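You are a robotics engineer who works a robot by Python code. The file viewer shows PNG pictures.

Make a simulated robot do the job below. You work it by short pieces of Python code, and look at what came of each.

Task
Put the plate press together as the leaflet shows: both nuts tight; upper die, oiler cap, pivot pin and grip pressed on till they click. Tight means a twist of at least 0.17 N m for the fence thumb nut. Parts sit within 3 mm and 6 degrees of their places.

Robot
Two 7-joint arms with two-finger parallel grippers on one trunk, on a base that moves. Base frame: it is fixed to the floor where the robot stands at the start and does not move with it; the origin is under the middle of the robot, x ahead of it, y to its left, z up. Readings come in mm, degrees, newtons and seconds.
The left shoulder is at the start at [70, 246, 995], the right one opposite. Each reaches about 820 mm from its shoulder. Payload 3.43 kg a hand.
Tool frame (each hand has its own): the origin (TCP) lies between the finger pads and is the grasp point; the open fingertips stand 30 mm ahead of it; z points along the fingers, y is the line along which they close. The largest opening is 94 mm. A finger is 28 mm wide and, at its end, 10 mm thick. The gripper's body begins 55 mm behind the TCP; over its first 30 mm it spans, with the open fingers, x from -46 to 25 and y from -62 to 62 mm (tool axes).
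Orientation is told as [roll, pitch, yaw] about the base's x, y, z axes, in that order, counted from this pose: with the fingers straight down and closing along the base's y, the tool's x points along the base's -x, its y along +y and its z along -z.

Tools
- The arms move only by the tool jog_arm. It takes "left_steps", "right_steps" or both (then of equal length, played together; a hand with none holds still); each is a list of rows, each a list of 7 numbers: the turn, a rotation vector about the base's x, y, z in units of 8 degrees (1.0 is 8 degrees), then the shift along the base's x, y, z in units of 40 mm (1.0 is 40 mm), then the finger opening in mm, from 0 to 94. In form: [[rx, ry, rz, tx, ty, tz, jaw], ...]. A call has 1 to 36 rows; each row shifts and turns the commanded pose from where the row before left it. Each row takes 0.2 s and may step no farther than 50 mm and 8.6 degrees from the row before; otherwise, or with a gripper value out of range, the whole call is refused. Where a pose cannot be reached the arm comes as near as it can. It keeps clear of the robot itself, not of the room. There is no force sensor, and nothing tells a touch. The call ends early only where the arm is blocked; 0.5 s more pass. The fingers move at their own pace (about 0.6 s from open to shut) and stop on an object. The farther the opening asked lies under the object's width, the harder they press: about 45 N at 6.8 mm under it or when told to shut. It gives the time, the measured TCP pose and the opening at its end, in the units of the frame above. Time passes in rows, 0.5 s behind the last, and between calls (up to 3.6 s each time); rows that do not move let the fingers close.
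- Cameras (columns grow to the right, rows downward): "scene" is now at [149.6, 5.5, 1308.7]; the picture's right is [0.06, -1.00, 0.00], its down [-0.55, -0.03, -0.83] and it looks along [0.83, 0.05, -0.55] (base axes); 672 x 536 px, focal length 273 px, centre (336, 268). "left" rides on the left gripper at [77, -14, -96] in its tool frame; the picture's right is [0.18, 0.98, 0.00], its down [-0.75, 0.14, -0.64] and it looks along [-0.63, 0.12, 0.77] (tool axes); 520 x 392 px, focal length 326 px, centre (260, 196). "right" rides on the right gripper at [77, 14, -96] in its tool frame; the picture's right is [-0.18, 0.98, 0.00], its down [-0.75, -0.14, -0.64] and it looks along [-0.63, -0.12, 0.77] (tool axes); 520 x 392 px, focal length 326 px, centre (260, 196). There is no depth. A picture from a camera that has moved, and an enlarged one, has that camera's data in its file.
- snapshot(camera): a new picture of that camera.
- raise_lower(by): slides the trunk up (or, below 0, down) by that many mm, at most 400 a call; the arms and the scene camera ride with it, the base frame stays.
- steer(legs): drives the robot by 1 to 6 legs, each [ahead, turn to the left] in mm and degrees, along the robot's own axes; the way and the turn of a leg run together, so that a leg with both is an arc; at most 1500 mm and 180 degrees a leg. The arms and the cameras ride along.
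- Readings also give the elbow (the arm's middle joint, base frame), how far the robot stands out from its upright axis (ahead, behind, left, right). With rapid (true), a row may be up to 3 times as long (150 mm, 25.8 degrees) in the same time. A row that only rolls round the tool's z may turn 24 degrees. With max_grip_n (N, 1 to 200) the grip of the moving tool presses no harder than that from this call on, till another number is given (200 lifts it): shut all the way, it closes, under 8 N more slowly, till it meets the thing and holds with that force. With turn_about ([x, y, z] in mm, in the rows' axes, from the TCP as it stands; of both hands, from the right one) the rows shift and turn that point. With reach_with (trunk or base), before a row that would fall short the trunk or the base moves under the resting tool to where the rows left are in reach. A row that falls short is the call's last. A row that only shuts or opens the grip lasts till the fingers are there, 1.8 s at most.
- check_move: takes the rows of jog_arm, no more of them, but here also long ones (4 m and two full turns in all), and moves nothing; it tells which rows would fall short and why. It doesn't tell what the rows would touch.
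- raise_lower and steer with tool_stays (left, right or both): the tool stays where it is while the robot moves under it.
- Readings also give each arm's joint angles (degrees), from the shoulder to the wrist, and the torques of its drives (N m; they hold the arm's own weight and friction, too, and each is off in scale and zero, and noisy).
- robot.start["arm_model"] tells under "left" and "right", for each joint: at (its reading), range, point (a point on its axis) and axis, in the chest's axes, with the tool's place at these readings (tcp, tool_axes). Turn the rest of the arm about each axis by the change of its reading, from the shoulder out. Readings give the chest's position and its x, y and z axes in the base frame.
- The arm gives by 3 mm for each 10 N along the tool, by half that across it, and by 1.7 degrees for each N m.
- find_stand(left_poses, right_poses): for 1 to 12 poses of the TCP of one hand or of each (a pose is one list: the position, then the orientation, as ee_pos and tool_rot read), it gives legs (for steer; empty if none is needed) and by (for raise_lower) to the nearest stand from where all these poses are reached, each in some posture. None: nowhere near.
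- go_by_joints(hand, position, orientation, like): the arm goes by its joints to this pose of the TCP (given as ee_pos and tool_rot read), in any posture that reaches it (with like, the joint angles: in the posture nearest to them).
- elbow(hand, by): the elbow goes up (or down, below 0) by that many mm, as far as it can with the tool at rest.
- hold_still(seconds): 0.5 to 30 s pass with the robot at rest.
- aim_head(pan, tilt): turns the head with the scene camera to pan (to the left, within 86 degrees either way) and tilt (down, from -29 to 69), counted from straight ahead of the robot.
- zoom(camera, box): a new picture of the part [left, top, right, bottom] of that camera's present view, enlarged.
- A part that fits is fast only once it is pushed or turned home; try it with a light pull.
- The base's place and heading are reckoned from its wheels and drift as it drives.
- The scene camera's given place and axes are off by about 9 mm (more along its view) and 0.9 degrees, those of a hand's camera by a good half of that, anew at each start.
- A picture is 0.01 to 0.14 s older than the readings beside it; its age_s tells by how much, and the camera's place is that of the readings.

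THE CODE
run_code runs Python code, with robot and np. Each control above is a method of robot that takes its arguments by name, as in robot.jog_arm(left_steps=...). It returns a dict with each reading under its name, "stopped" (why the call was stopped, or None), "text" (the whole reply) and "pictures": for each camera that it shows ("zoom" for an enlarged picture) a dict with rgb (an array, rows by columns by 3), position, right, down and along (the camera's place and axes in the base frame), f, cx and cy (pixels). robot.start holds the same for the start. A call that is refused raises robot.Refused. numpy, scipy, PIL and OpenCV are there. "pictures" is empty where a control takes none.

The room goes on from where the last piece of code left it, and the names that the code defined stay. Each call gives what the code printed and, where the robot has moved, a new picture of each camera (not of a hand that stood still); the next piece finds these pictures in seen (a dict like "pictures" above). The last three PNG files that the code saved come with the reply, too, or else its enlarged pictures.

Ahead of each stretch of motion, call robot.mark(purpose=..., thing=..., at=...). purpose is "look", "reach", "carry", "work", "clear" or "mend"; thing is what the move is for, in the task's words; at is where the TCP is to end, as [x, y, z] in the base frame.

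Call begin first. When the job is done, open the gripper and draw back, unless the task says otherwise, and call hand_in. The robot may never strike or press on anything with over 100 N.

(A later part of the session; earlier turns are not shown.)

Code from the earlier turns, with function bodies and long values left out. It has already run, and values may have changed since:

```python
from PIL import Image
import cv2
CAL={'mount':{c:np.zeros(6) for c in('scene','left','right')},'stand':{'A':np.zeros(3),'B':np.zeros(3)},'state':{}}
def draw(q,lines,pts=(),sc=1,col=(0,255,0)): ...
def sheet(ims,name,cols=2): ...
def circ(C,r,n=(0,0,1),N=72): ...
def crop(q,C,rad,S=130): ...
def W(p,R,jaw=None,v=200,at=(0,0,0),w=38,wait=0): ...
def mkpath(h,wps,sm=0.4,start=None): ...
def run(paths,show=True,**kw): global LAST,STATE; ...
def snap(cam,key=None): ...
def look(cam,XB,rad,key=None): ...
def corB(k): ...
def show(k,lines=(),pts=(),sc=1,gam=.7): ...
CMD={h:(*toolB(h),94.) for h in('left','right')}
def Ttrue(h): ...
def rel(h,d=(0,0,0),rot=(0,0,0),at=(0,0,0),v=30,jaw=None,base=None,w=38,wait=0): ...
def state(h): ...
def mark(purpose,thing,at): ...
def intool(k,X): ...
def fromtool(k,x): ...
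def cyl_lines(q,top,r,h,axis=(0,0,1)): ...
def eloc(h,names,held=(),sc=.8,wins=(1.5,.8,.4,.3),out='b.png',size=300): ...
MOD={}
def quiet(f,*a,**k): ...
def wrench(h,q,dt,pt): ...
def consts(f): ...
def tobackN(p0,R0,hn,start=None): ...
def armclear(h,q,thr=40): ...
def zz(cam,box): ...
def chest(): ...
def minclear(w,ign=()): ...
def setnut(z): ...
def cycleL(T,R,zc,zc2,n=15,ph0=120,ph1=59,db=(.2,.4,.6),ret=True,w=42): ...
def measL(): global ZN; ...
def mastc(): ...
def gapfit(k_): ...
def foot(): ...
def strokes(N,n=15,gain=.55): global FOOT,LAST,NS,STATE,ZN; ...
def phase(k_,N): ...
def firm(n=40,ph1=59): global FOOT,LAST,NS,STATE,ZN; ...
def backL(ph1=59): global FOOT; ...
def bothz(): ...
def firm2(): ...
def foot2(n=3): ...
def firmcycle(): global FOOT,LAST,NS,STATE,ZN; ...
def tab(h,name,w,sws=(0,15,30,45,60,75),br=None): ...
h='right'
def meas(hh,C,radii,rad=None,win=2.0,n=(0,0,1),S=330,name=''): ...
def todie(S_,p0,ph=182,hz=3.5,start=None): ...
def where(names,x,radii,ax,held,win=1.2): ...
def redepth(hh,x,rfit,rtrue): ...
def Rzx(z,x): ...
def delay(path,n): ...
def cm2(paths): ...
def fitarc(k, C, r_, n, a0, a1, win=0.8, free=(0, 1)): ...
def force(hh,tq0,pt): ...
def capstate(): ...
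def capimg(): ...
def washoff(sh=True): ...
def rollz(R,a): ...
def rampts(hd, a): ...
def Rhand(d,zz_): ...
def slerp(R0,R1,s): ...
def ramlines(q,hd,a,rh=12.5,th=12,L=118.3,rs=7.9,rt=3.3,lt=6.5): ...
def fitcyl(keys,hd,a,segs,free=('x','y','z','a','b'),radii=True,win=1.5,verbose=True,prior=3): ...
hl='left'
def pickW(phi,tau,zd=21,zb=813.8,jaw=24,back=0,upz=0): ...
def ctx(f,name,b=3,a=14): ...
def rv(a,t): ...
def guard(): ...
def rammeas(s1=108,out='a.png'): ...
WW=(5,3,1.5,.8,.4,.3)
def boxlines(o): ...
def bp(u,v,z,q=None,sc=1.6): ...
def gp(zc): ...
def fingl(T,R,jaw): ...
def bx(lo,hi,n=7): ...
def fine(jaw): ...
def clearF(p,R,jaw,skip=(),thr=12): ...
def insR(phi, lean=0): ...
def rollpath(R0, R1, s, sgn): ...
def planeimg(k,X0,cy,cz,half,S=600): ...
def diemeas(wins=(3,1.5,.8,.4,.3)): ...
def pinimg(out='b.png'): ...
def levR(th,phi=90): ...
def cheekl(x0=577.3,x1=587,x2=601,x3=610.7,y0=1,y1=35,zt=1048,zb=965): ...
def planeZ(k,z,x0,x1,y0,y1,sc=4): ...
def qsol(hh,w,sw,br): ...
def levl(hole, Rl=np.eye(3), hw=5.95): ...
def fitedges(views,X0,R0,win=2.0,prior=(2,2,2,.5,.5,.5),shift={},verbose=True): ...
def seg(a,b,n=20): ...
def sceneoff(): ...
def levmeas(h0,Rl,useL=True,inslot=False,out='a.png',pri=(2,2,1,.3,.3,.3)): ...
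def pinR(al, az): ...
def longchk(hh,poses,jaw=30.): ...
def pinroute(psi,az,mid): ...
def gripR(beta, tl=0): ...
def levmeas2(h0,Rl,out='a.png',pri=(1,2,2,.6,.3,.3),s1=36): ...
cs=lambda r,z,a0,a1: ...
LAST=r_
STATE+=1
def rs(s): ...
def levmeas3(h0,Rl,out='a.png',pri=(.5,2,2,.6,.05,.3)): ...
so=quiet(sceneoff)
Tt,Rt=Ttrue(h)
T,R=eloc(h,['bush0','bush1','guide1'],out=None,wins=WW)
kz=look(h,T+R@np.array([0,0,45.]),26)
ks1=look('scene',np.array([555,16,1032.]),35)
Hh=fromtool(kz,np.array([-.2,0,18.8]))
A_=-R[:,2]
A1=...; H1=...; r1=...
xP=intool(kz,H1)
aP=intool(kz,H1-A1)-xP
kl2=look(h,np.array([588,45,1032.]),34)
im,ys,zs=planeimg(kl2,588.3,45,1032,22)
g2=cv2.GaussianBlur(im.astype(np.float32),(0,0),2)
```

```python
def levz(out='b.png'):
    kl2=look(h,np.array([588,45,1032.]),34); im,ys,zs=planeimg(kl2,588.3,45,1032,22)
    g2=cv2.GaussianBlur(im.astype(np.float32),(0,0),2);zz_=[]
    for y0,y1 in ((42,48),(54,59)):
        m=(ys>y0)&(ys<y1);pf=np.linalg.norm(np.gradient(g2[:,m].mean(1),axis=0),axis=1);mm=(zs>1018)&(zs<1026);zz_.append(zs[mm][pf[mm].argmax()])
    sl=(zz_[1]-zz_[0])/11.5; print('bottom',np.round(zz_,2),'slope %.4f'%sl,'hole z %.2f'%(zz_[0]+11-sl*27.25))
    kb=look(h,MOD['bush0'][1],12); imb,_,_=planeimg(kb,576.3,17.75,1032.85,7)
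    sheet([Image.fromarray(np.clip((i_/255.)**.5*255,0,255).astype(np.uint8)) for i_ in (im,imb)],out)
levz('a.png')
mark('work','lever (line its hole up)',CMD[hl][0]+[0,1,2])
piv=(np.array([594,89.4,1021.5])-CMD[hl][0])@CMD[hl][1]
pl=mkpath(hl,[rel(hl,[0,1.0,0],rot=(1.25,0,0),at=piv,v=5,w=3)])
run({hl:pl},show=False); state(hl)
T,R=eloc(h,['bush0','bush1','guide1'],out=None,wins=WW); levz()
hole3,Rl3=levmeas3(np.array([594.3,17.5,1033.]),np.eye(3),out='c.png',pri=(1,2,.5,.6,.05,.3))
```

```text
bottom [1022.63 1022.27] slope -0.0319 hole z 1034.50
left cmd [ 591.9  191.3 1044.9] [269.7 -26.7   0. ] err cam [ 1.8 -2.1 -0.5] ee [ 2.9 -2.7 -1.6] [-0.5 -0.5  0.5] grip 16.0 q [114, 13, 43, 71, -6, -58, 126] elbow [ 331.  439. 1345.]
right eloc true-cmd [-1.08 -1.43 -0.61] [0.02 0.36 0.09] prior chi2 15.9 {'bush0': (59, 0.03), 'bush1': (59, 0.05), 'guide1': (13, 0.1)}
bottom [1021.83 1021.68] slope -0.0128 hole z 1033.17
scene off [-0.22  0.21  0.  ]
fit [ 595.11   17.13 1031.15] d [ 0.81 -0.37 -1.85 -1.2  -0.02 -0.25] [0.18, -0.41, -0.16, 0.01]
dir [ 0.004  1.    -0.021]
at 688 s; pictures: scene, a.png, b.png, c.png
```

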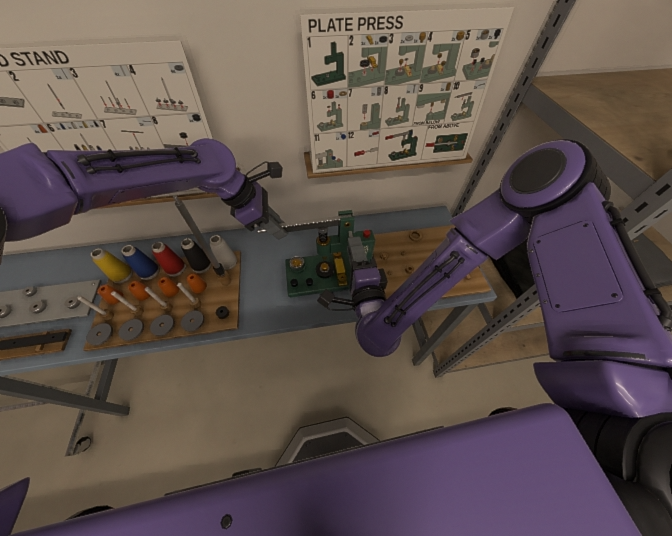

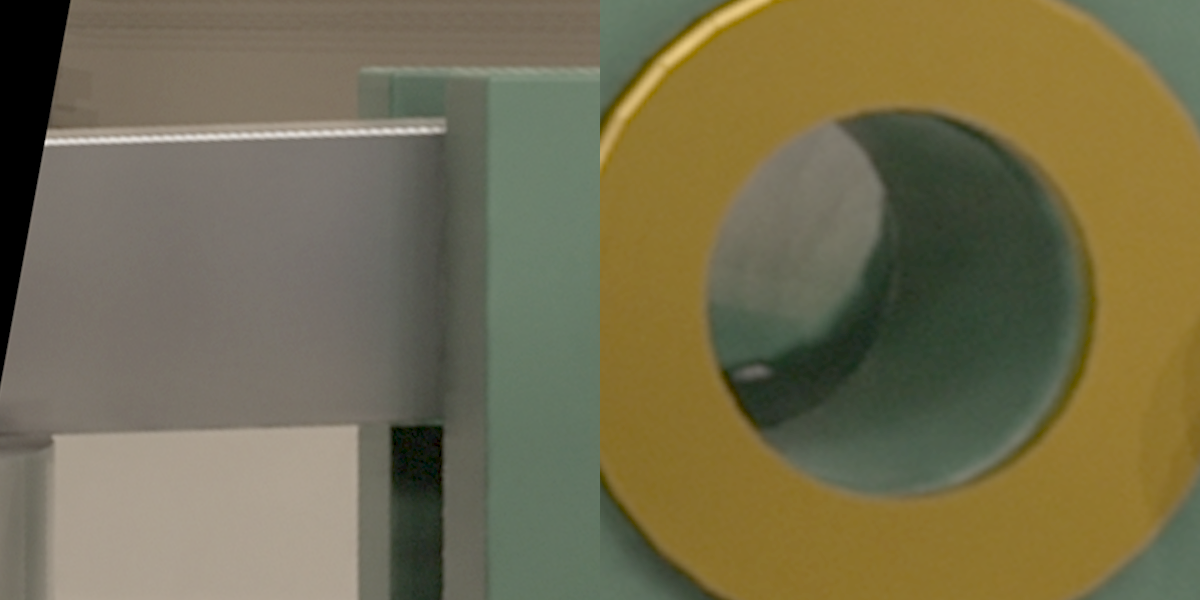

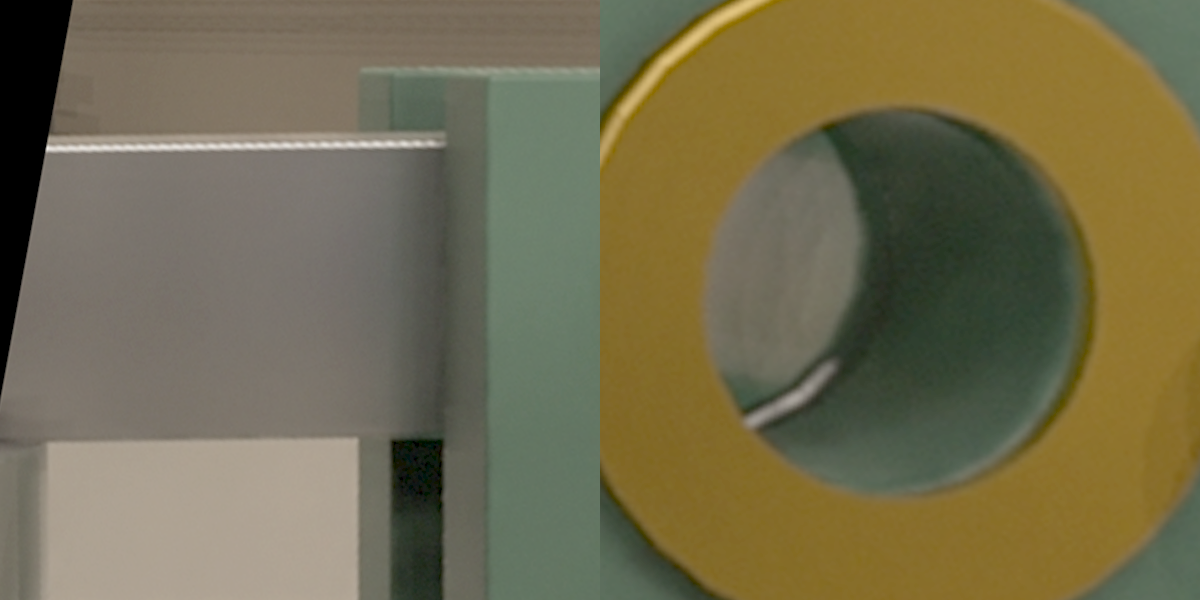

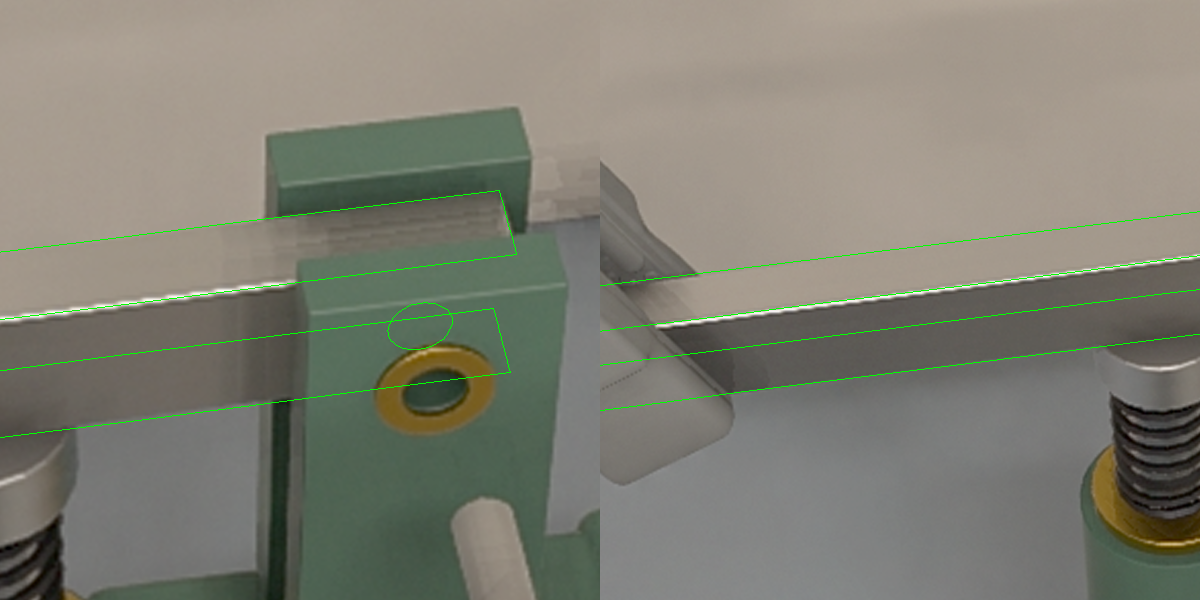

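```python
xT=xP+48*aP; BF=np.array([576.3,17.75,1032.8])
tip=T+R@xT; ax_=R@aP; print(tip,ax_)
dd=BF+[-3.5,0,0]-tip; rot_=np.degrees(np.cross(ax_,[1.,0,0]))
mark('carry','pivot pin',CMD[h][0]+dd)
pr=mkpath(h,[rel(h,dd,rot=rot_,at=xT,v=25)])
run({h:pr},show=False)
def pinmeas(out='a.png',two=True):
    T,R=eloc(h,['bush0','bush1','guide1'],held=(),out='c.png',wins=WW); tip=T+R@xT; print('tip-BF',tip-BF,'axis',R@aP)
    kz=look(h,BF-[6,0,0],18); ks1=look('scene',BF-[6,0,0],25); H1=T+R@xP; A1=-R@aP
    if two:
        so=quiet(sceneoff); X,_=fitedges([(ks1,[seg([-15,4,0],[-3,4,0]),seg([-15,-4,0],[-3,-4,0])])],tip,np.eye(3),shift={ks1:so},win=1.5,prior=(.01,2,.01,1e-4,1e-4,1e-4))
    L=lambda k_:cyl_lines(corB(k_),H1-14*A1,4,33,A1)+[circ(BF,8,(1,0,0)),circ(BF,4.5,(1,0,0))]+cyl_lines(corB(k_),H1,11,14,A1)
    sheet([draw(crop(corB(kz),BF-[6,0,0],16,550),L(kz)),draw(crop(corB(ks1),BF-[6,0,0],20,550),L(ks1))],out); return T,R,tip
T,R,tip=pinmeas()
```

```text
[ 555.814   15.823 1031.086] [ 1.    -0.001  0.001]
right eloc true-cmd [-0.41  0.47 -0.09] [-0.08  0.26  0.05] prior chi2 7.8 {'bush0': (54, 0.05), 'bush1': (42, 0.06), 'guide1': (22, 0.13)}
tip-BF [-2.822  1.847  0.637] axis [ 1.    -0.001  0.002]
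fit [ 573.48   19.36 1033.44] d [ 0.   -0.24  0.   -0.   -0.   -0.  ] [0.11, -0.07]
at 689 s; pictures: scene, right, c.png, a.png
```

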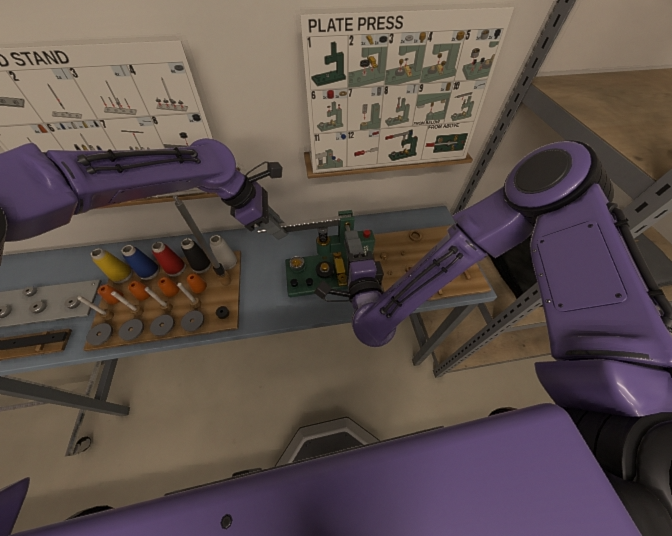

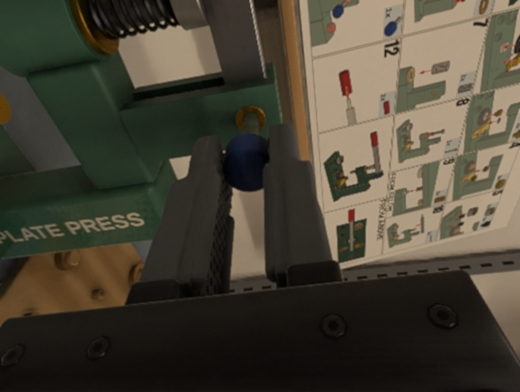

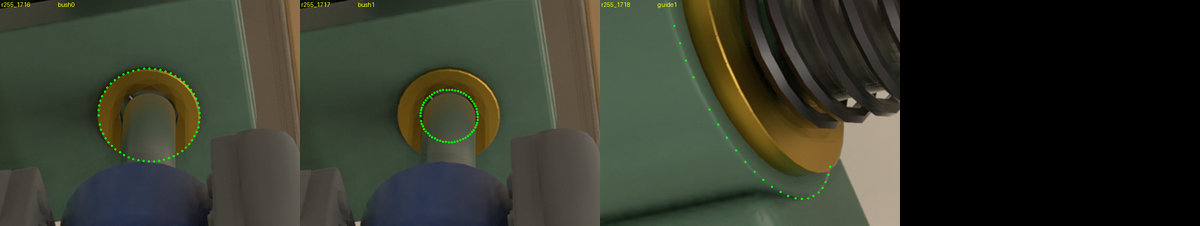

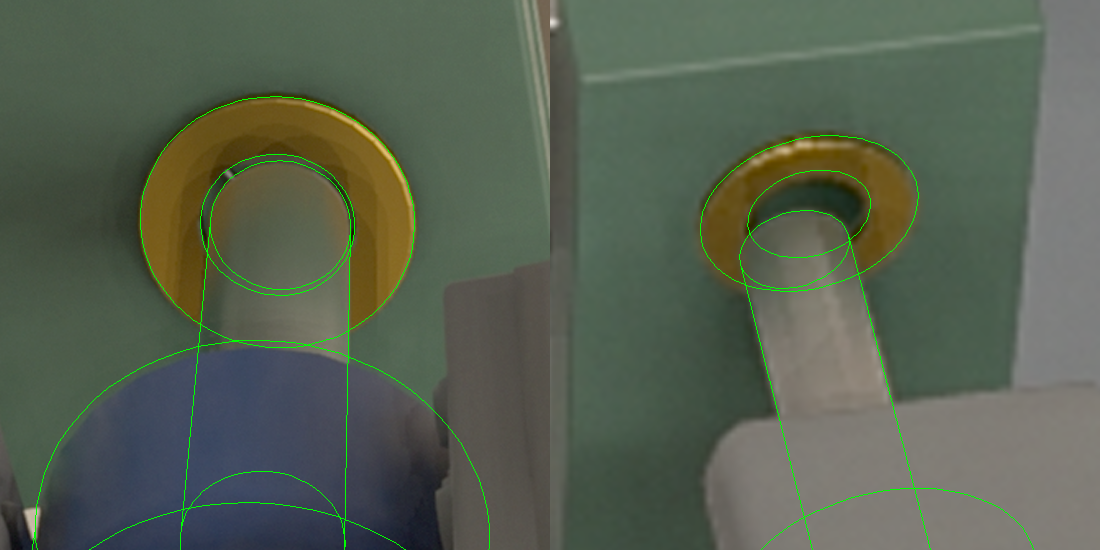

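```python
pr=mkpath(h,[rel(h,[1.2,-1.35,-.45],v=6)])
run({h:pr},show=False)
T,R,tip=pinmeas()
```

```text
right eloc true-cmd [-0.78 -0.32  0.81] [-0.04  0.2   0.1 ] prior chi2 13.3 {'bush0': (52, 0.07), 'bush1': (39, 0.07), 'guide1': (22, 0.2)}
tip-BF [-1.994 -0.231  1.156] axis [1.    0.    0.003]
fit [ 574.31   17.36 1033.96] d [ 0.   -0.16  0.   -0.    0.    0.  ] [0.11, -0.1]
at 690 s; pictures: scene, c.png, a.png
```

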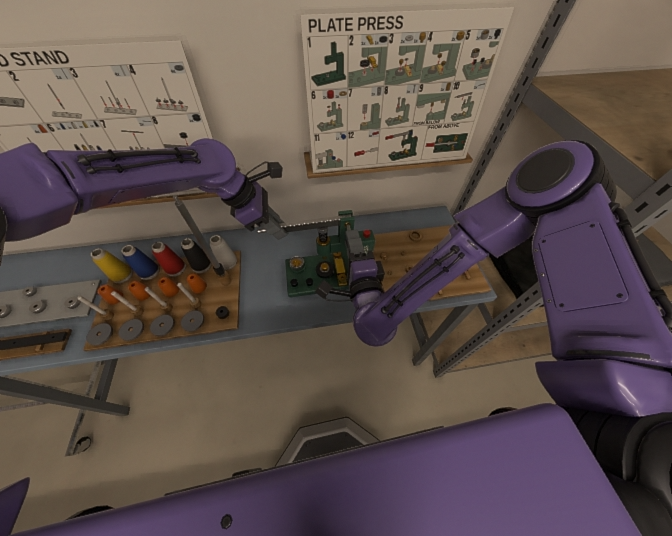

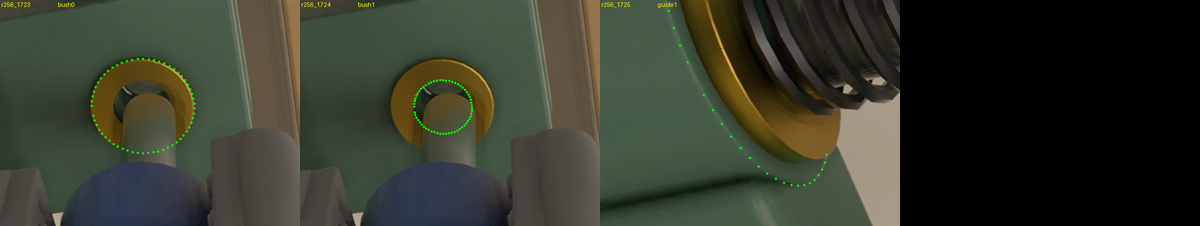

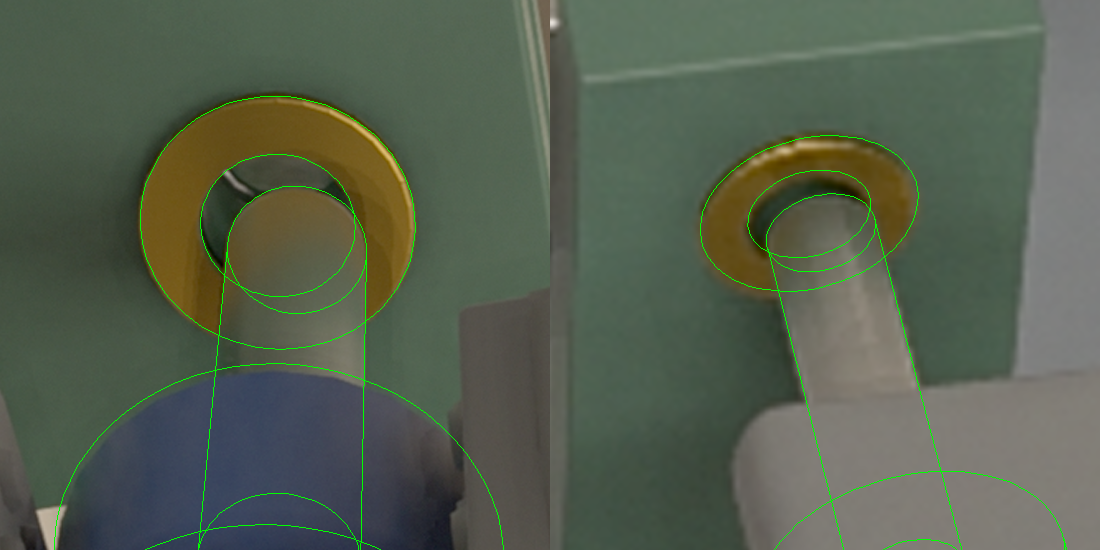

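```python
tqR0=np.array(LAST['right_joint torques']); tqL0=np.array(LAST['left_joint torques'])
pr=mkpath(h,[rel(h,[1.5,0.1,-.75],v=6),rel(h,[7.5,0.1,-.8],v=9)])
run({h:pr},show=False); print(force(h,tqR0,tip))
T,R,tip=pinmeas(two=False)
```

```text
[ 1.5 -0.9 -0.4]
right eloc true-cmd [-1.27 -0.49  0.16] [-0.03  0.2   0.16] prior chi2 14.9 {'bush0': (45, 0.02), 'bush1': (46, 0.06), 'guide1': (22, 0.24)}
tip-BF [ 5.015 -0.235 -0.285] axis [1.    0.001 0.003]
at 692 s; pictures: scene, right, c.png, a.png
```

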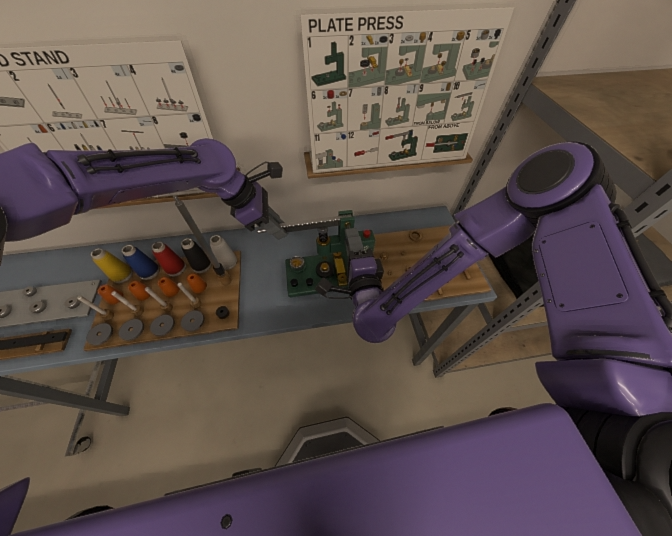

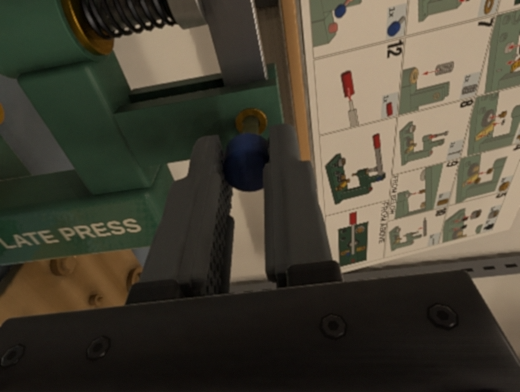

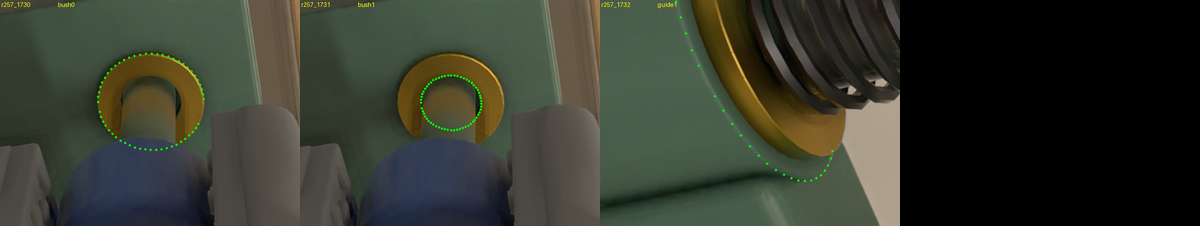

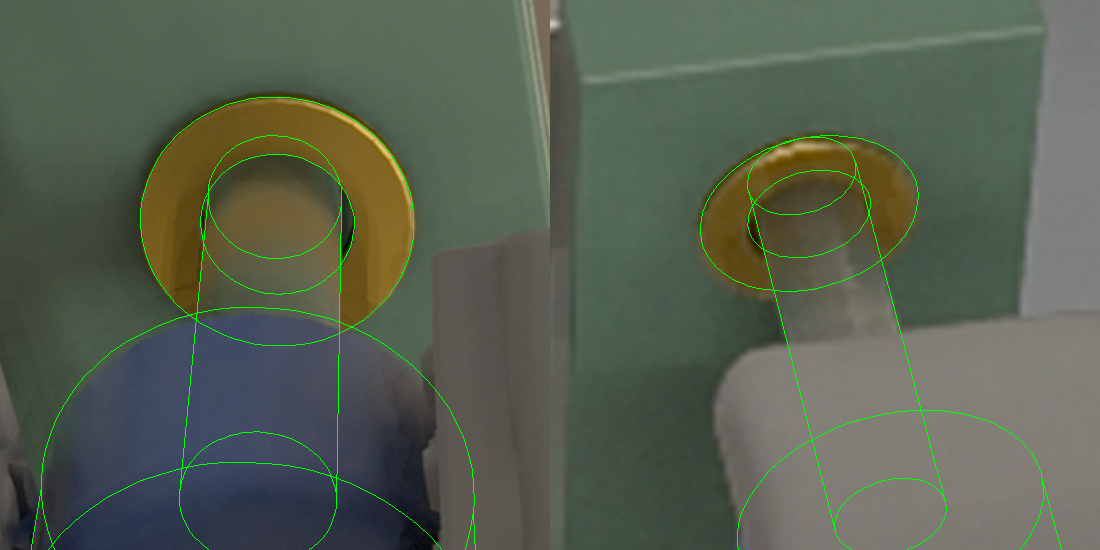

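```python
mark('work','pivot pin',CMD[h][0]+[29,0,0])
t0=Ttrue(h)[0]; c0=CMD[h][0].copy()
for st_ in (11.5,12.):
    run({h:mkpath(h,[rel(h,[st_,0.1,.15],v=14)])},show=False)
    F=force(h,tqR0,tip); adv=Ttrue(h)[0]-t0; print(F,force(hl,tqL0,CMD[hl][0]),adv,CMD[h][0]-c0)
    if F[0]>8: break
kz=look(h,BF-[6,0,0],25); show(kz,sc=1.5,gam=.5).save('a.png')
```

```text
[ 2.1 -1.8  0.5] [-0.9  1.1  0.5] [11.672  0.915  0.008] [11.5   0.1   0.15]
[8.7 0.9 1.5] [-0.6  0.5  0.4] [22.046  0.648  0.092] [23.5  0.2  0.3]
at 695 s; pictures: scene, right, a.png
```

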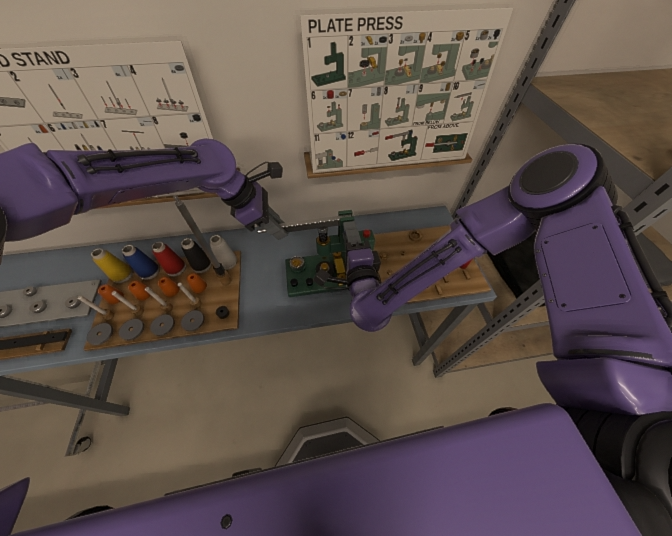

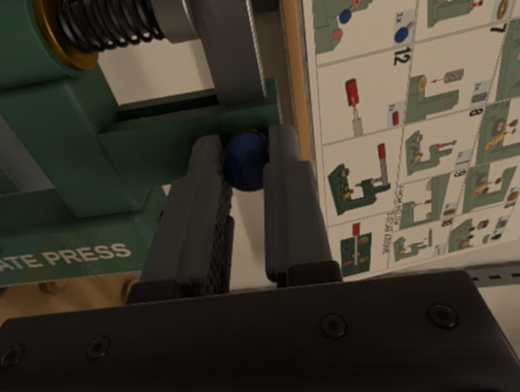

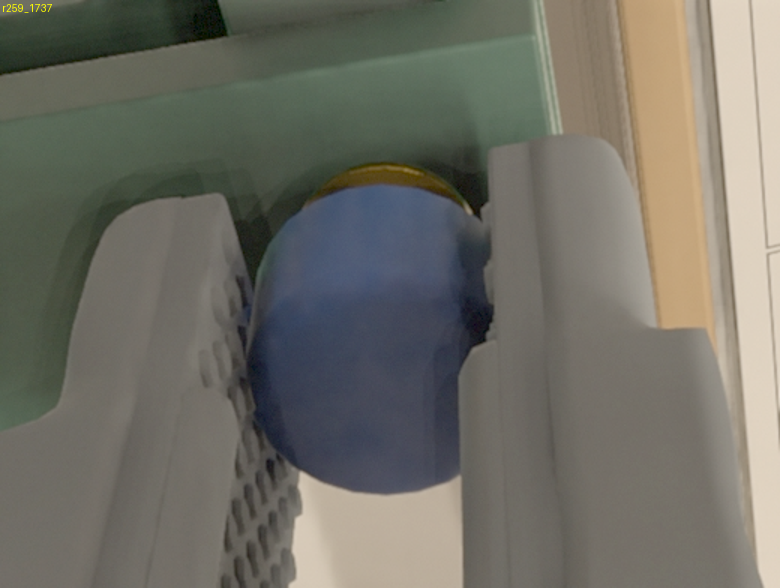

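```python
run({h:mkpath(h,[rel(h,[3,-.3,0],v=6)])},show=False)
F=force(h,tqR0,tip); adv=Ttrue(h)[0]-t0; print(F,force(hl,tqL0,CMD[hl][0]),adv,CMD[h][0]-c0)
def headview(out='a.png'):
    kz=look(h,BF-[6,0,0],25); ks1=look('scene',BF-[6,0,0],25)
    sheet([show(kz,sc=1.3,gam=.5),draw(crop(corB(ks1),BF-[4,0,0],25,510),[circ(BF,8,(1,0,0))])],out)
headview()
```

```text
[ 9.6 -0.   0.3] [-0.4  0.4  0.4] [25.534  0.526 -0.93 ] [26.5 -0.1  0.3]
at 696 s; pictures: scene, a.png
```

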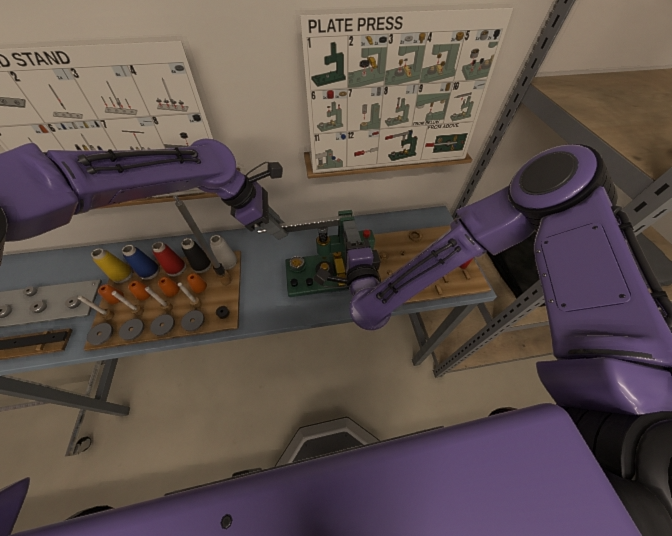

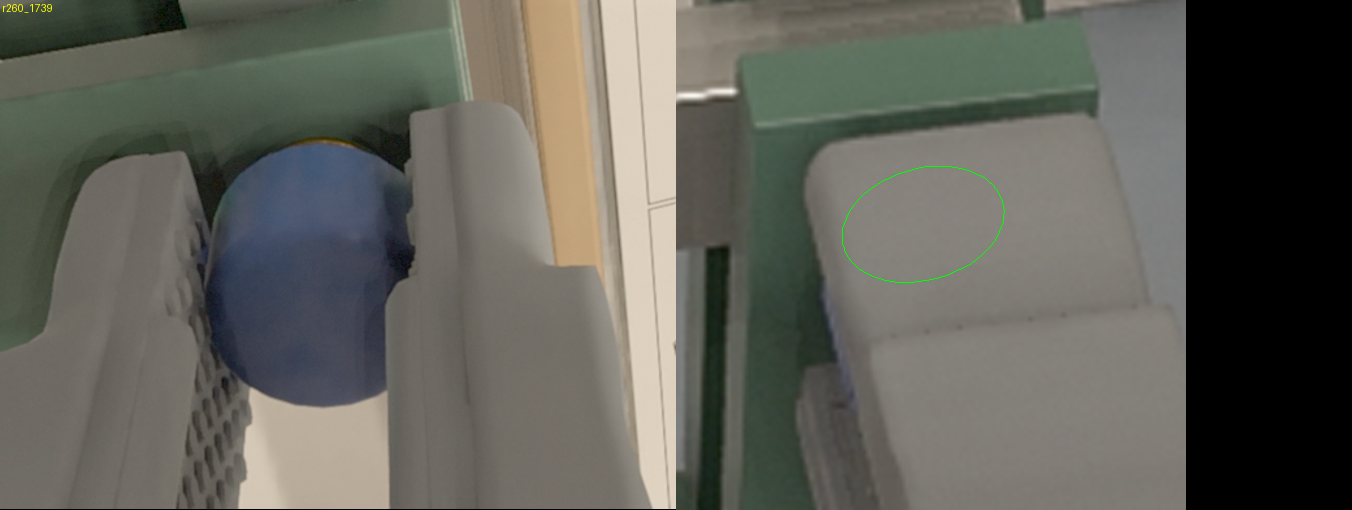

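```python
for st_ in (5.5,3.5):
    run({h:mkpath(h,[rel(h,[st_,0,0],v=7)])},show=False)
    F=force(h,tqR0,tip); adv=Ttrue(h)[0]-t0; print(F,force(hl,tqL0,CMD[hl][0]),adv,CMD[h][0]-c0)
    if F[0]>24: break
headview()
```

```text
[10.1 -1.4  0.6] [-0.6  1.5  0.6] [29.789  0.169 -0.306] [32.  -0.1  0.3]
[18.6  0.4  1. ] [-1.4  0.1  1.1] [30.359  0.208 -0.704] [35.5 -0.1  0.3]
at 699 s; pictures: scene, right, a.png
```

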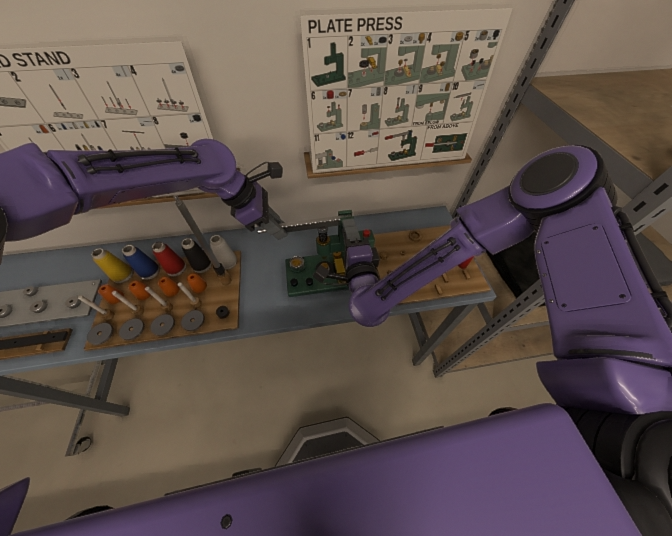

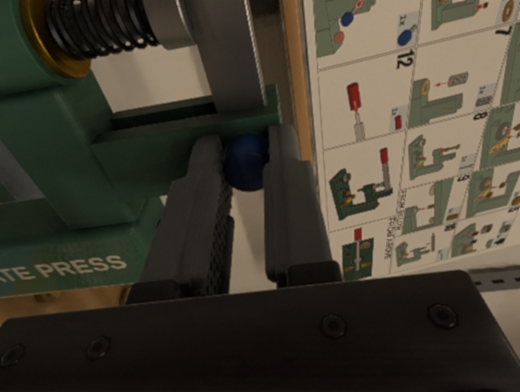

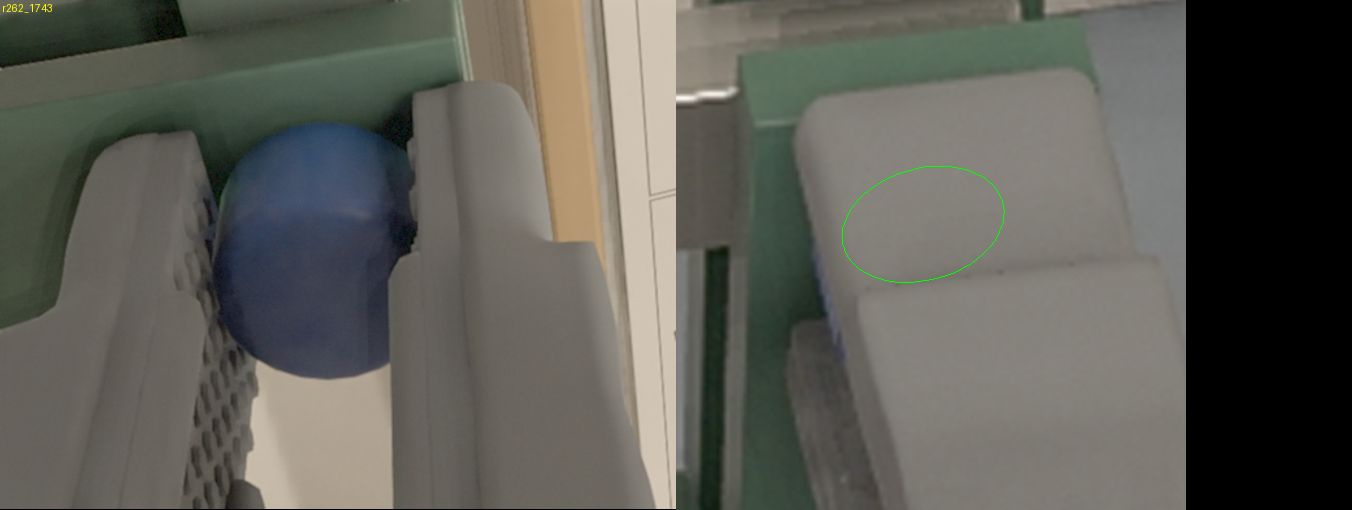

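```python
run({h:mkpath(h,[rel(h,[3.3,0,0],v=7)])},show=False)
F=force(h,tqR0,tip); adv=Ttrue(h)[0]-t0; print('press',F,adv,CMD[h][0]-c0)
kz=look(h,fromtool(snap(h),xP),20); X,_=fitedges([(kz,[circ(np.array([0,0,0.]),10.9,(1,0,0),48)[:48]])],fromtool(kz,xP+[0,0,1]),np.eye(3),win=1.,prior=(2,.01,.01,1e-4,1e-4,1e-4)); print(intool(kz,X))
run({h:mkpath(h,[rel(h,[-9.5,0,0],v=10)])},show=False)
F=force(h,tqR0,tip); adv=Ttrue(h)[0]-t0; print('eased',F,adv,CMD[h][0]-c0)
```

```text
press [25.4  2.1  0.9] [30.346  0.283 -0.69 ] [38.8 -0.1  0.3]
fit [ 564.6    17.73 1031.63] d [-0.06  0.   -0.    0.   -0.   -0.  ] [0.01]
[ 1.074 -0.355 18.143]
eased [5.7 0.8 1.7] [30.353  0.208 -0.755] [29.3 -0.1  0.3]
at 702 s; pictures: scene, 3049_zoom.png
```

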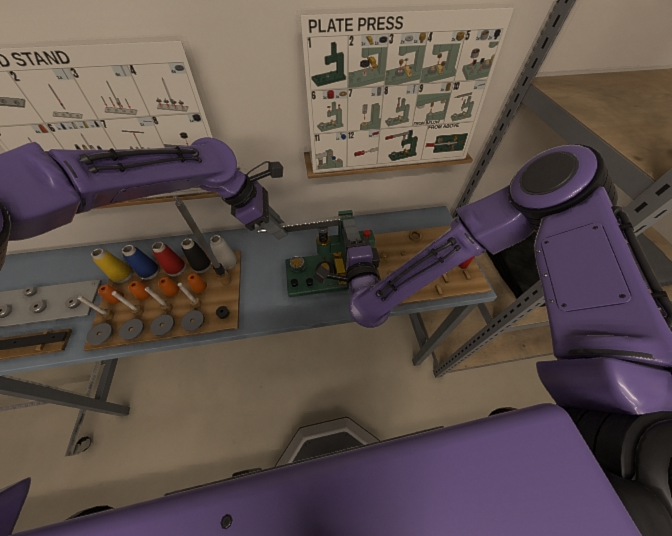

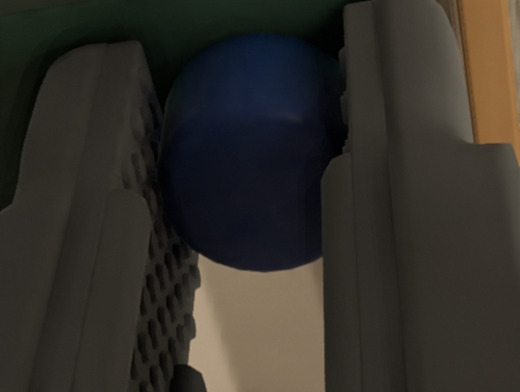

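```python
run({h:mkpath(h,[rel(h,[-5.0,0,0],v=7)])},show=False)
F=force(h,tqR0,tip); adv=Ttrue(h)[0]-t0; print('pull',F,adv,CMD[h][0]-c0)
headview()
```

```text
pull [-5.4 -1.8  4. ] [30.319  0.144 -0.525] [24.3 -0.1  0.3]
at 703 s; pictures: scene, a.png
```

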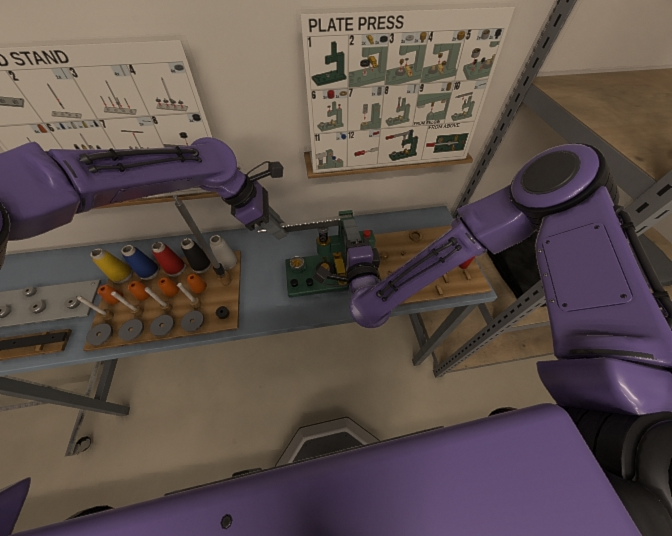

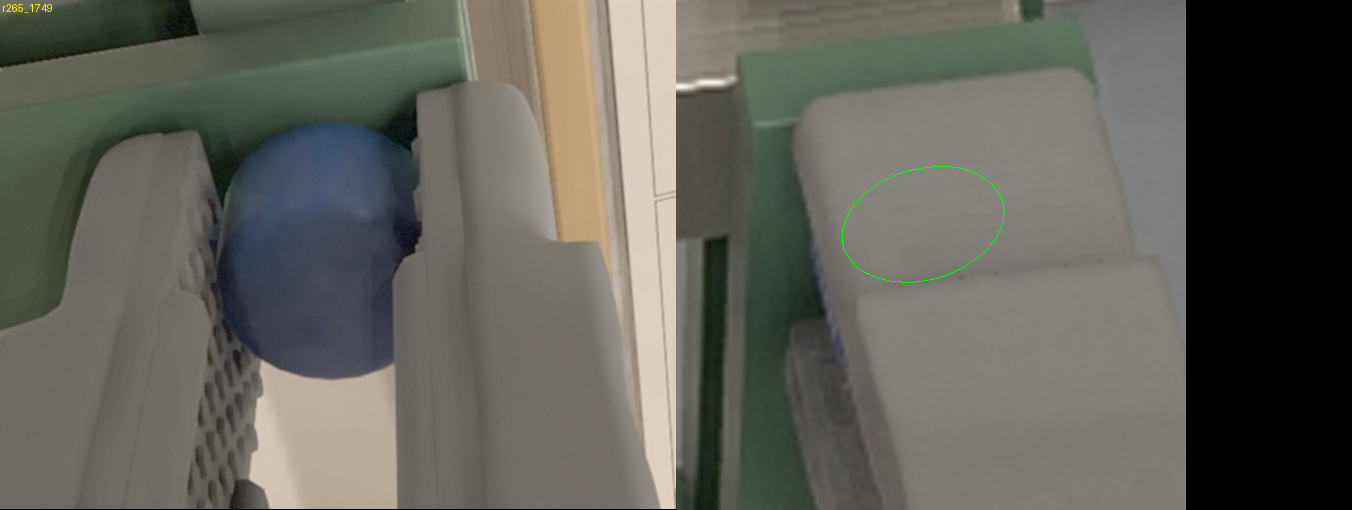

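```python
p0,R0,_=CMD[h]
mark('clear','pivot pin',p0+[-30,0,0])
pa=[(p0,R0,0.),(p0+[1.5,0,0],R0,34.),(p0+[1.5,0,0],R0,34.)]+mkpath(h,[W(p0+[-32,0,0],R0,36,v=70)],start=(p0+[1.5,0,0],R0,34.))[1:]
run({h:pa}); state(hl)
so=quiet(sceneoff); ks1=look('scene',BF-[6,0,0],25); kz=look(h,BF-[6,0,0],28)
Hh=BF-[14,0,0]
L=lambda k_:cyl_lines(corB(k_),Hh,11,14,np.array([-1.,0,0]))+cheekl(577.5,587.2,600.8,610.5,1,34.6,1047.8)
sheet([show(kz,L(kz),sc=1.3,gam=.5),draw(crop(corB(ks1),BF-[4,0,0],25,510),L(ks1)),show(kz,sc=1.3,gam=.5),draw(crop(corB(ks1),BF-[4,0,0],25,510),[])],'a.png')
```

```text
t 704.8 chest z 1250.2
right cmd [ 509.7   16.7 1032.9] [ 90.  -21.   89.9] err cam [ 2.7 -0.1 -0.3] ee [4.  0.5 0.7] [-0.1  0.6  0.1] grip 35.0 q [104, 23, 34, 124, -51, 124, 7] elbow [ 354. -198. 1293.]
left cmd [ 591.9  191.3 1044.9] [269.7 -26.7   0. ] err cam [ 3.2 -3.6 -1.9] ee [ 2.3 -2.7 -2.9] [ 0.1 -0.2  0.5] grip 16.0 q [114, 12, 42, 71, -6, -58, 126] elbow [ 330.  436. 1347.]
at 705 s; pictures: scene, right, a.png
```

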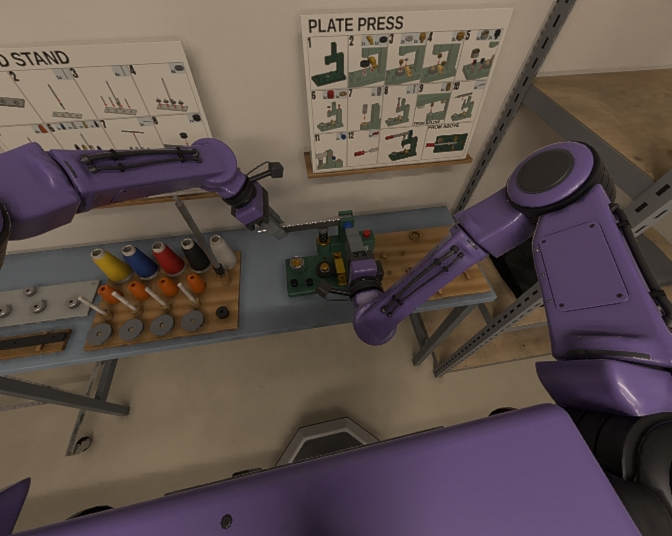

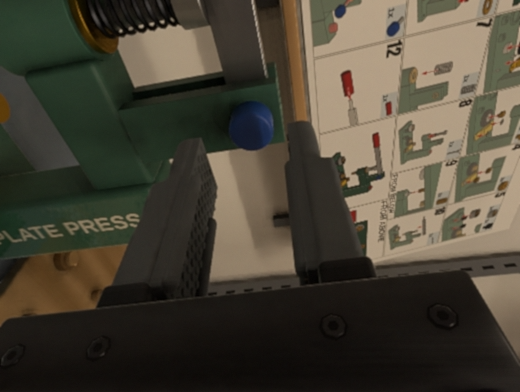

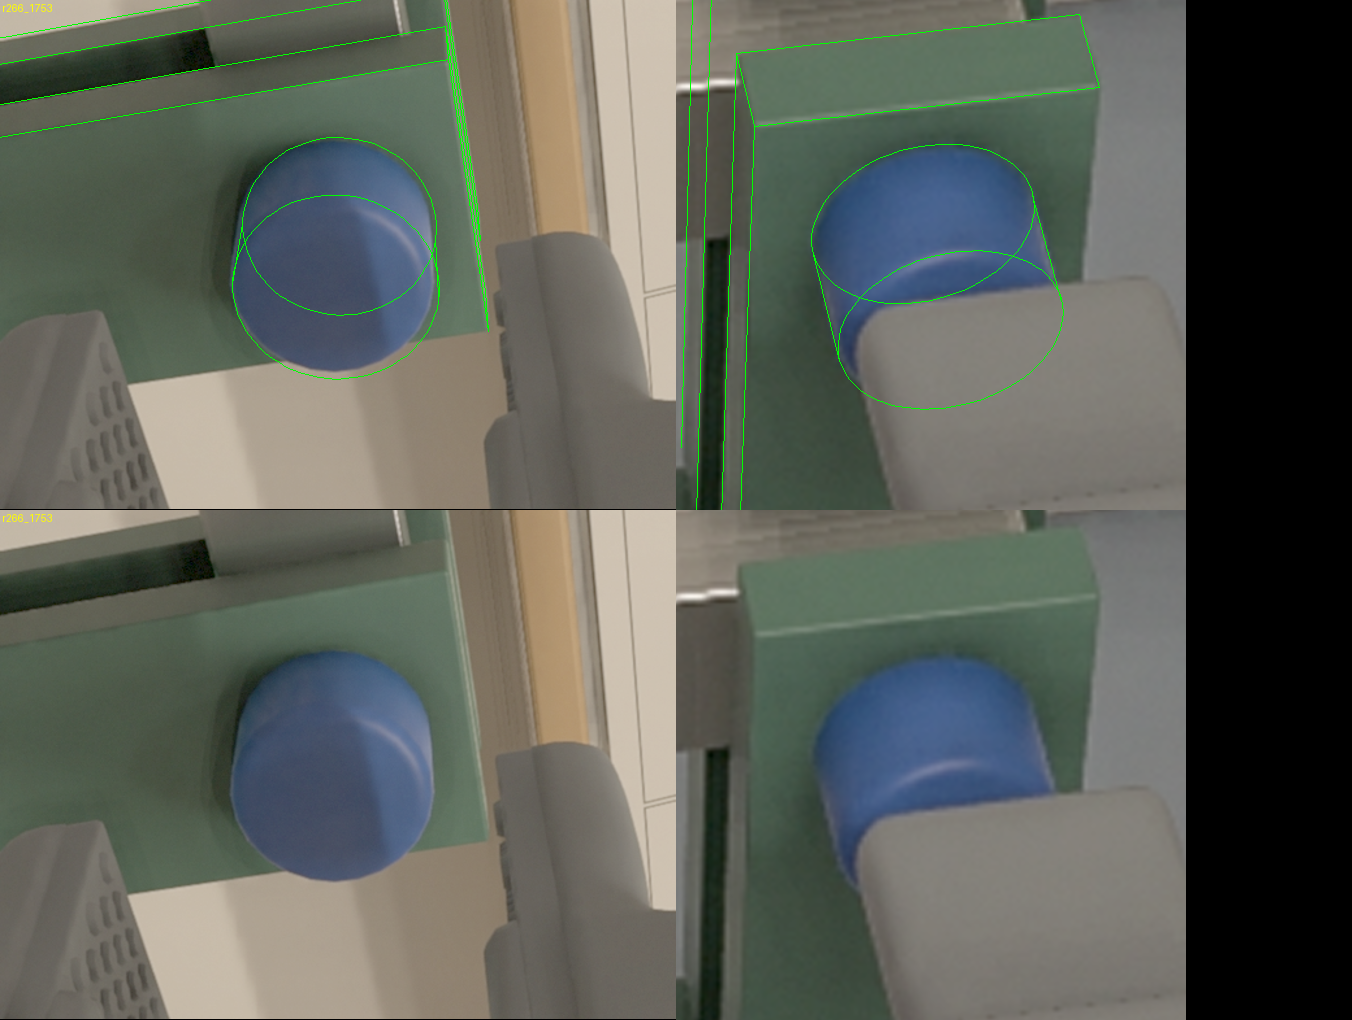

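```python
def headpos():
    so=quiet(sceneoff2); k_=look('scene',BF-[6,0,0],25)
    arc_=lambda x,a0,a1:(lambda t:np.stack([np.full(len(t),x),10.6*np.cos(t),10.6*np.sin(t)],1))(np.radians(np.linspace(a0,a1,30)))
    X,_=fitedges([(k_,[arc_(-.5,30,150),seg([-11,10.8,-1.5],[-3,10.8,-1.5]),seg([-11,-10.8,1.5],[-3,-10.8,1.5])])],np.array([576.8,17.75,1032.6]),np.eye(3),shift={k_:so},win=1.5,prior=(2,2,.001,1e-4,1e-4,1e-4)); return X,k_
def sceneoff2():
    k_=look('scene',np.array([594,18,1040.]),40)
    cs=[seg([610.5,4,1047.8],[610.5,32,1047.8],30),seg([587.2,4,1047.8],[587.2,32,1047.8],30),seg([602,34.6,1047.8],[609,34.6,1047.8],10),seg([602,1,1047.8],[609,1,1047.8],10),seg([579,1,1047.8],[586,1,1047.8],10)]
    return fitedges([(k_,cs)],np.zeros(3),np.eye(3),win=1.2,prior=(2,2,.001,1e-5,1e-5,1e-5))[0]
Xa,ka=headpos()
Tt,Rt=Ttrue(h); print(Tt)
tgt=CMD[h][0]+[0,17.75-Tt[1]+.6,0]; tgt[0]=CMD[h][0][0]+(532.5-Tt[0])
mark('work','pivot pin',tgt)
p0,R0,_=CMD[h]
pa=[(p0,R0,36.),(p0+[2,.3,0],R0,0.),(p0+[5,.6,0],R0,0.),(p0+[9,1,0],R0,0.)]+mkpath(h,[W(tgt-[2,0,0],R0,0,v=25)],start=(p0+[9,1,0],R0,0.))[1:]
run({h:pa},show=False); tqR0=np.array(LAST['right_joint torques']); t1=Ttrue(h)[0]; print(t1,LAST['right_grip_width'])
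for st_ in (9,4,3):
    run({h:mkpath(h,[rel(h,[st_,0,0],v=12)])},show=False); F=force(h,tqR0,BF-[14,0,0]); print(F,Ttrue(h)[0])
    if F[0]>21: break
Xb,kb=headpos()
sheet([draw(crop(corB(k_),BF-[4,0,0],25,510),[]) for k_ in (ka,kb)],'a.png')
```

```text
fit [ 576.87   17.67 1032.6 ] d [ 0.07 -0.08  0.   -0.    0.   -0.  ] [-0.01, 0.09, -0.14]
[ 512.352   16.663 1032.601]
[ 529.183   18.668 1033.242] 0.3
[12.9  0.8  0.1] [ 533.139   19.049 1033.175]
[17.8  2.3 -1.4] [ 533.176   19.184 1032.999]
[27.1  1.5 -1.4] [ 533.283   19.091 1032.976]
fit [ 576.74   18.   1032.6 ] d [-0.06  0.25  0.   -0.   -0.   -0.  ] [0.01, 0.38, -0.19]
at 710 s; pictures: scene, right, left, a.png
```

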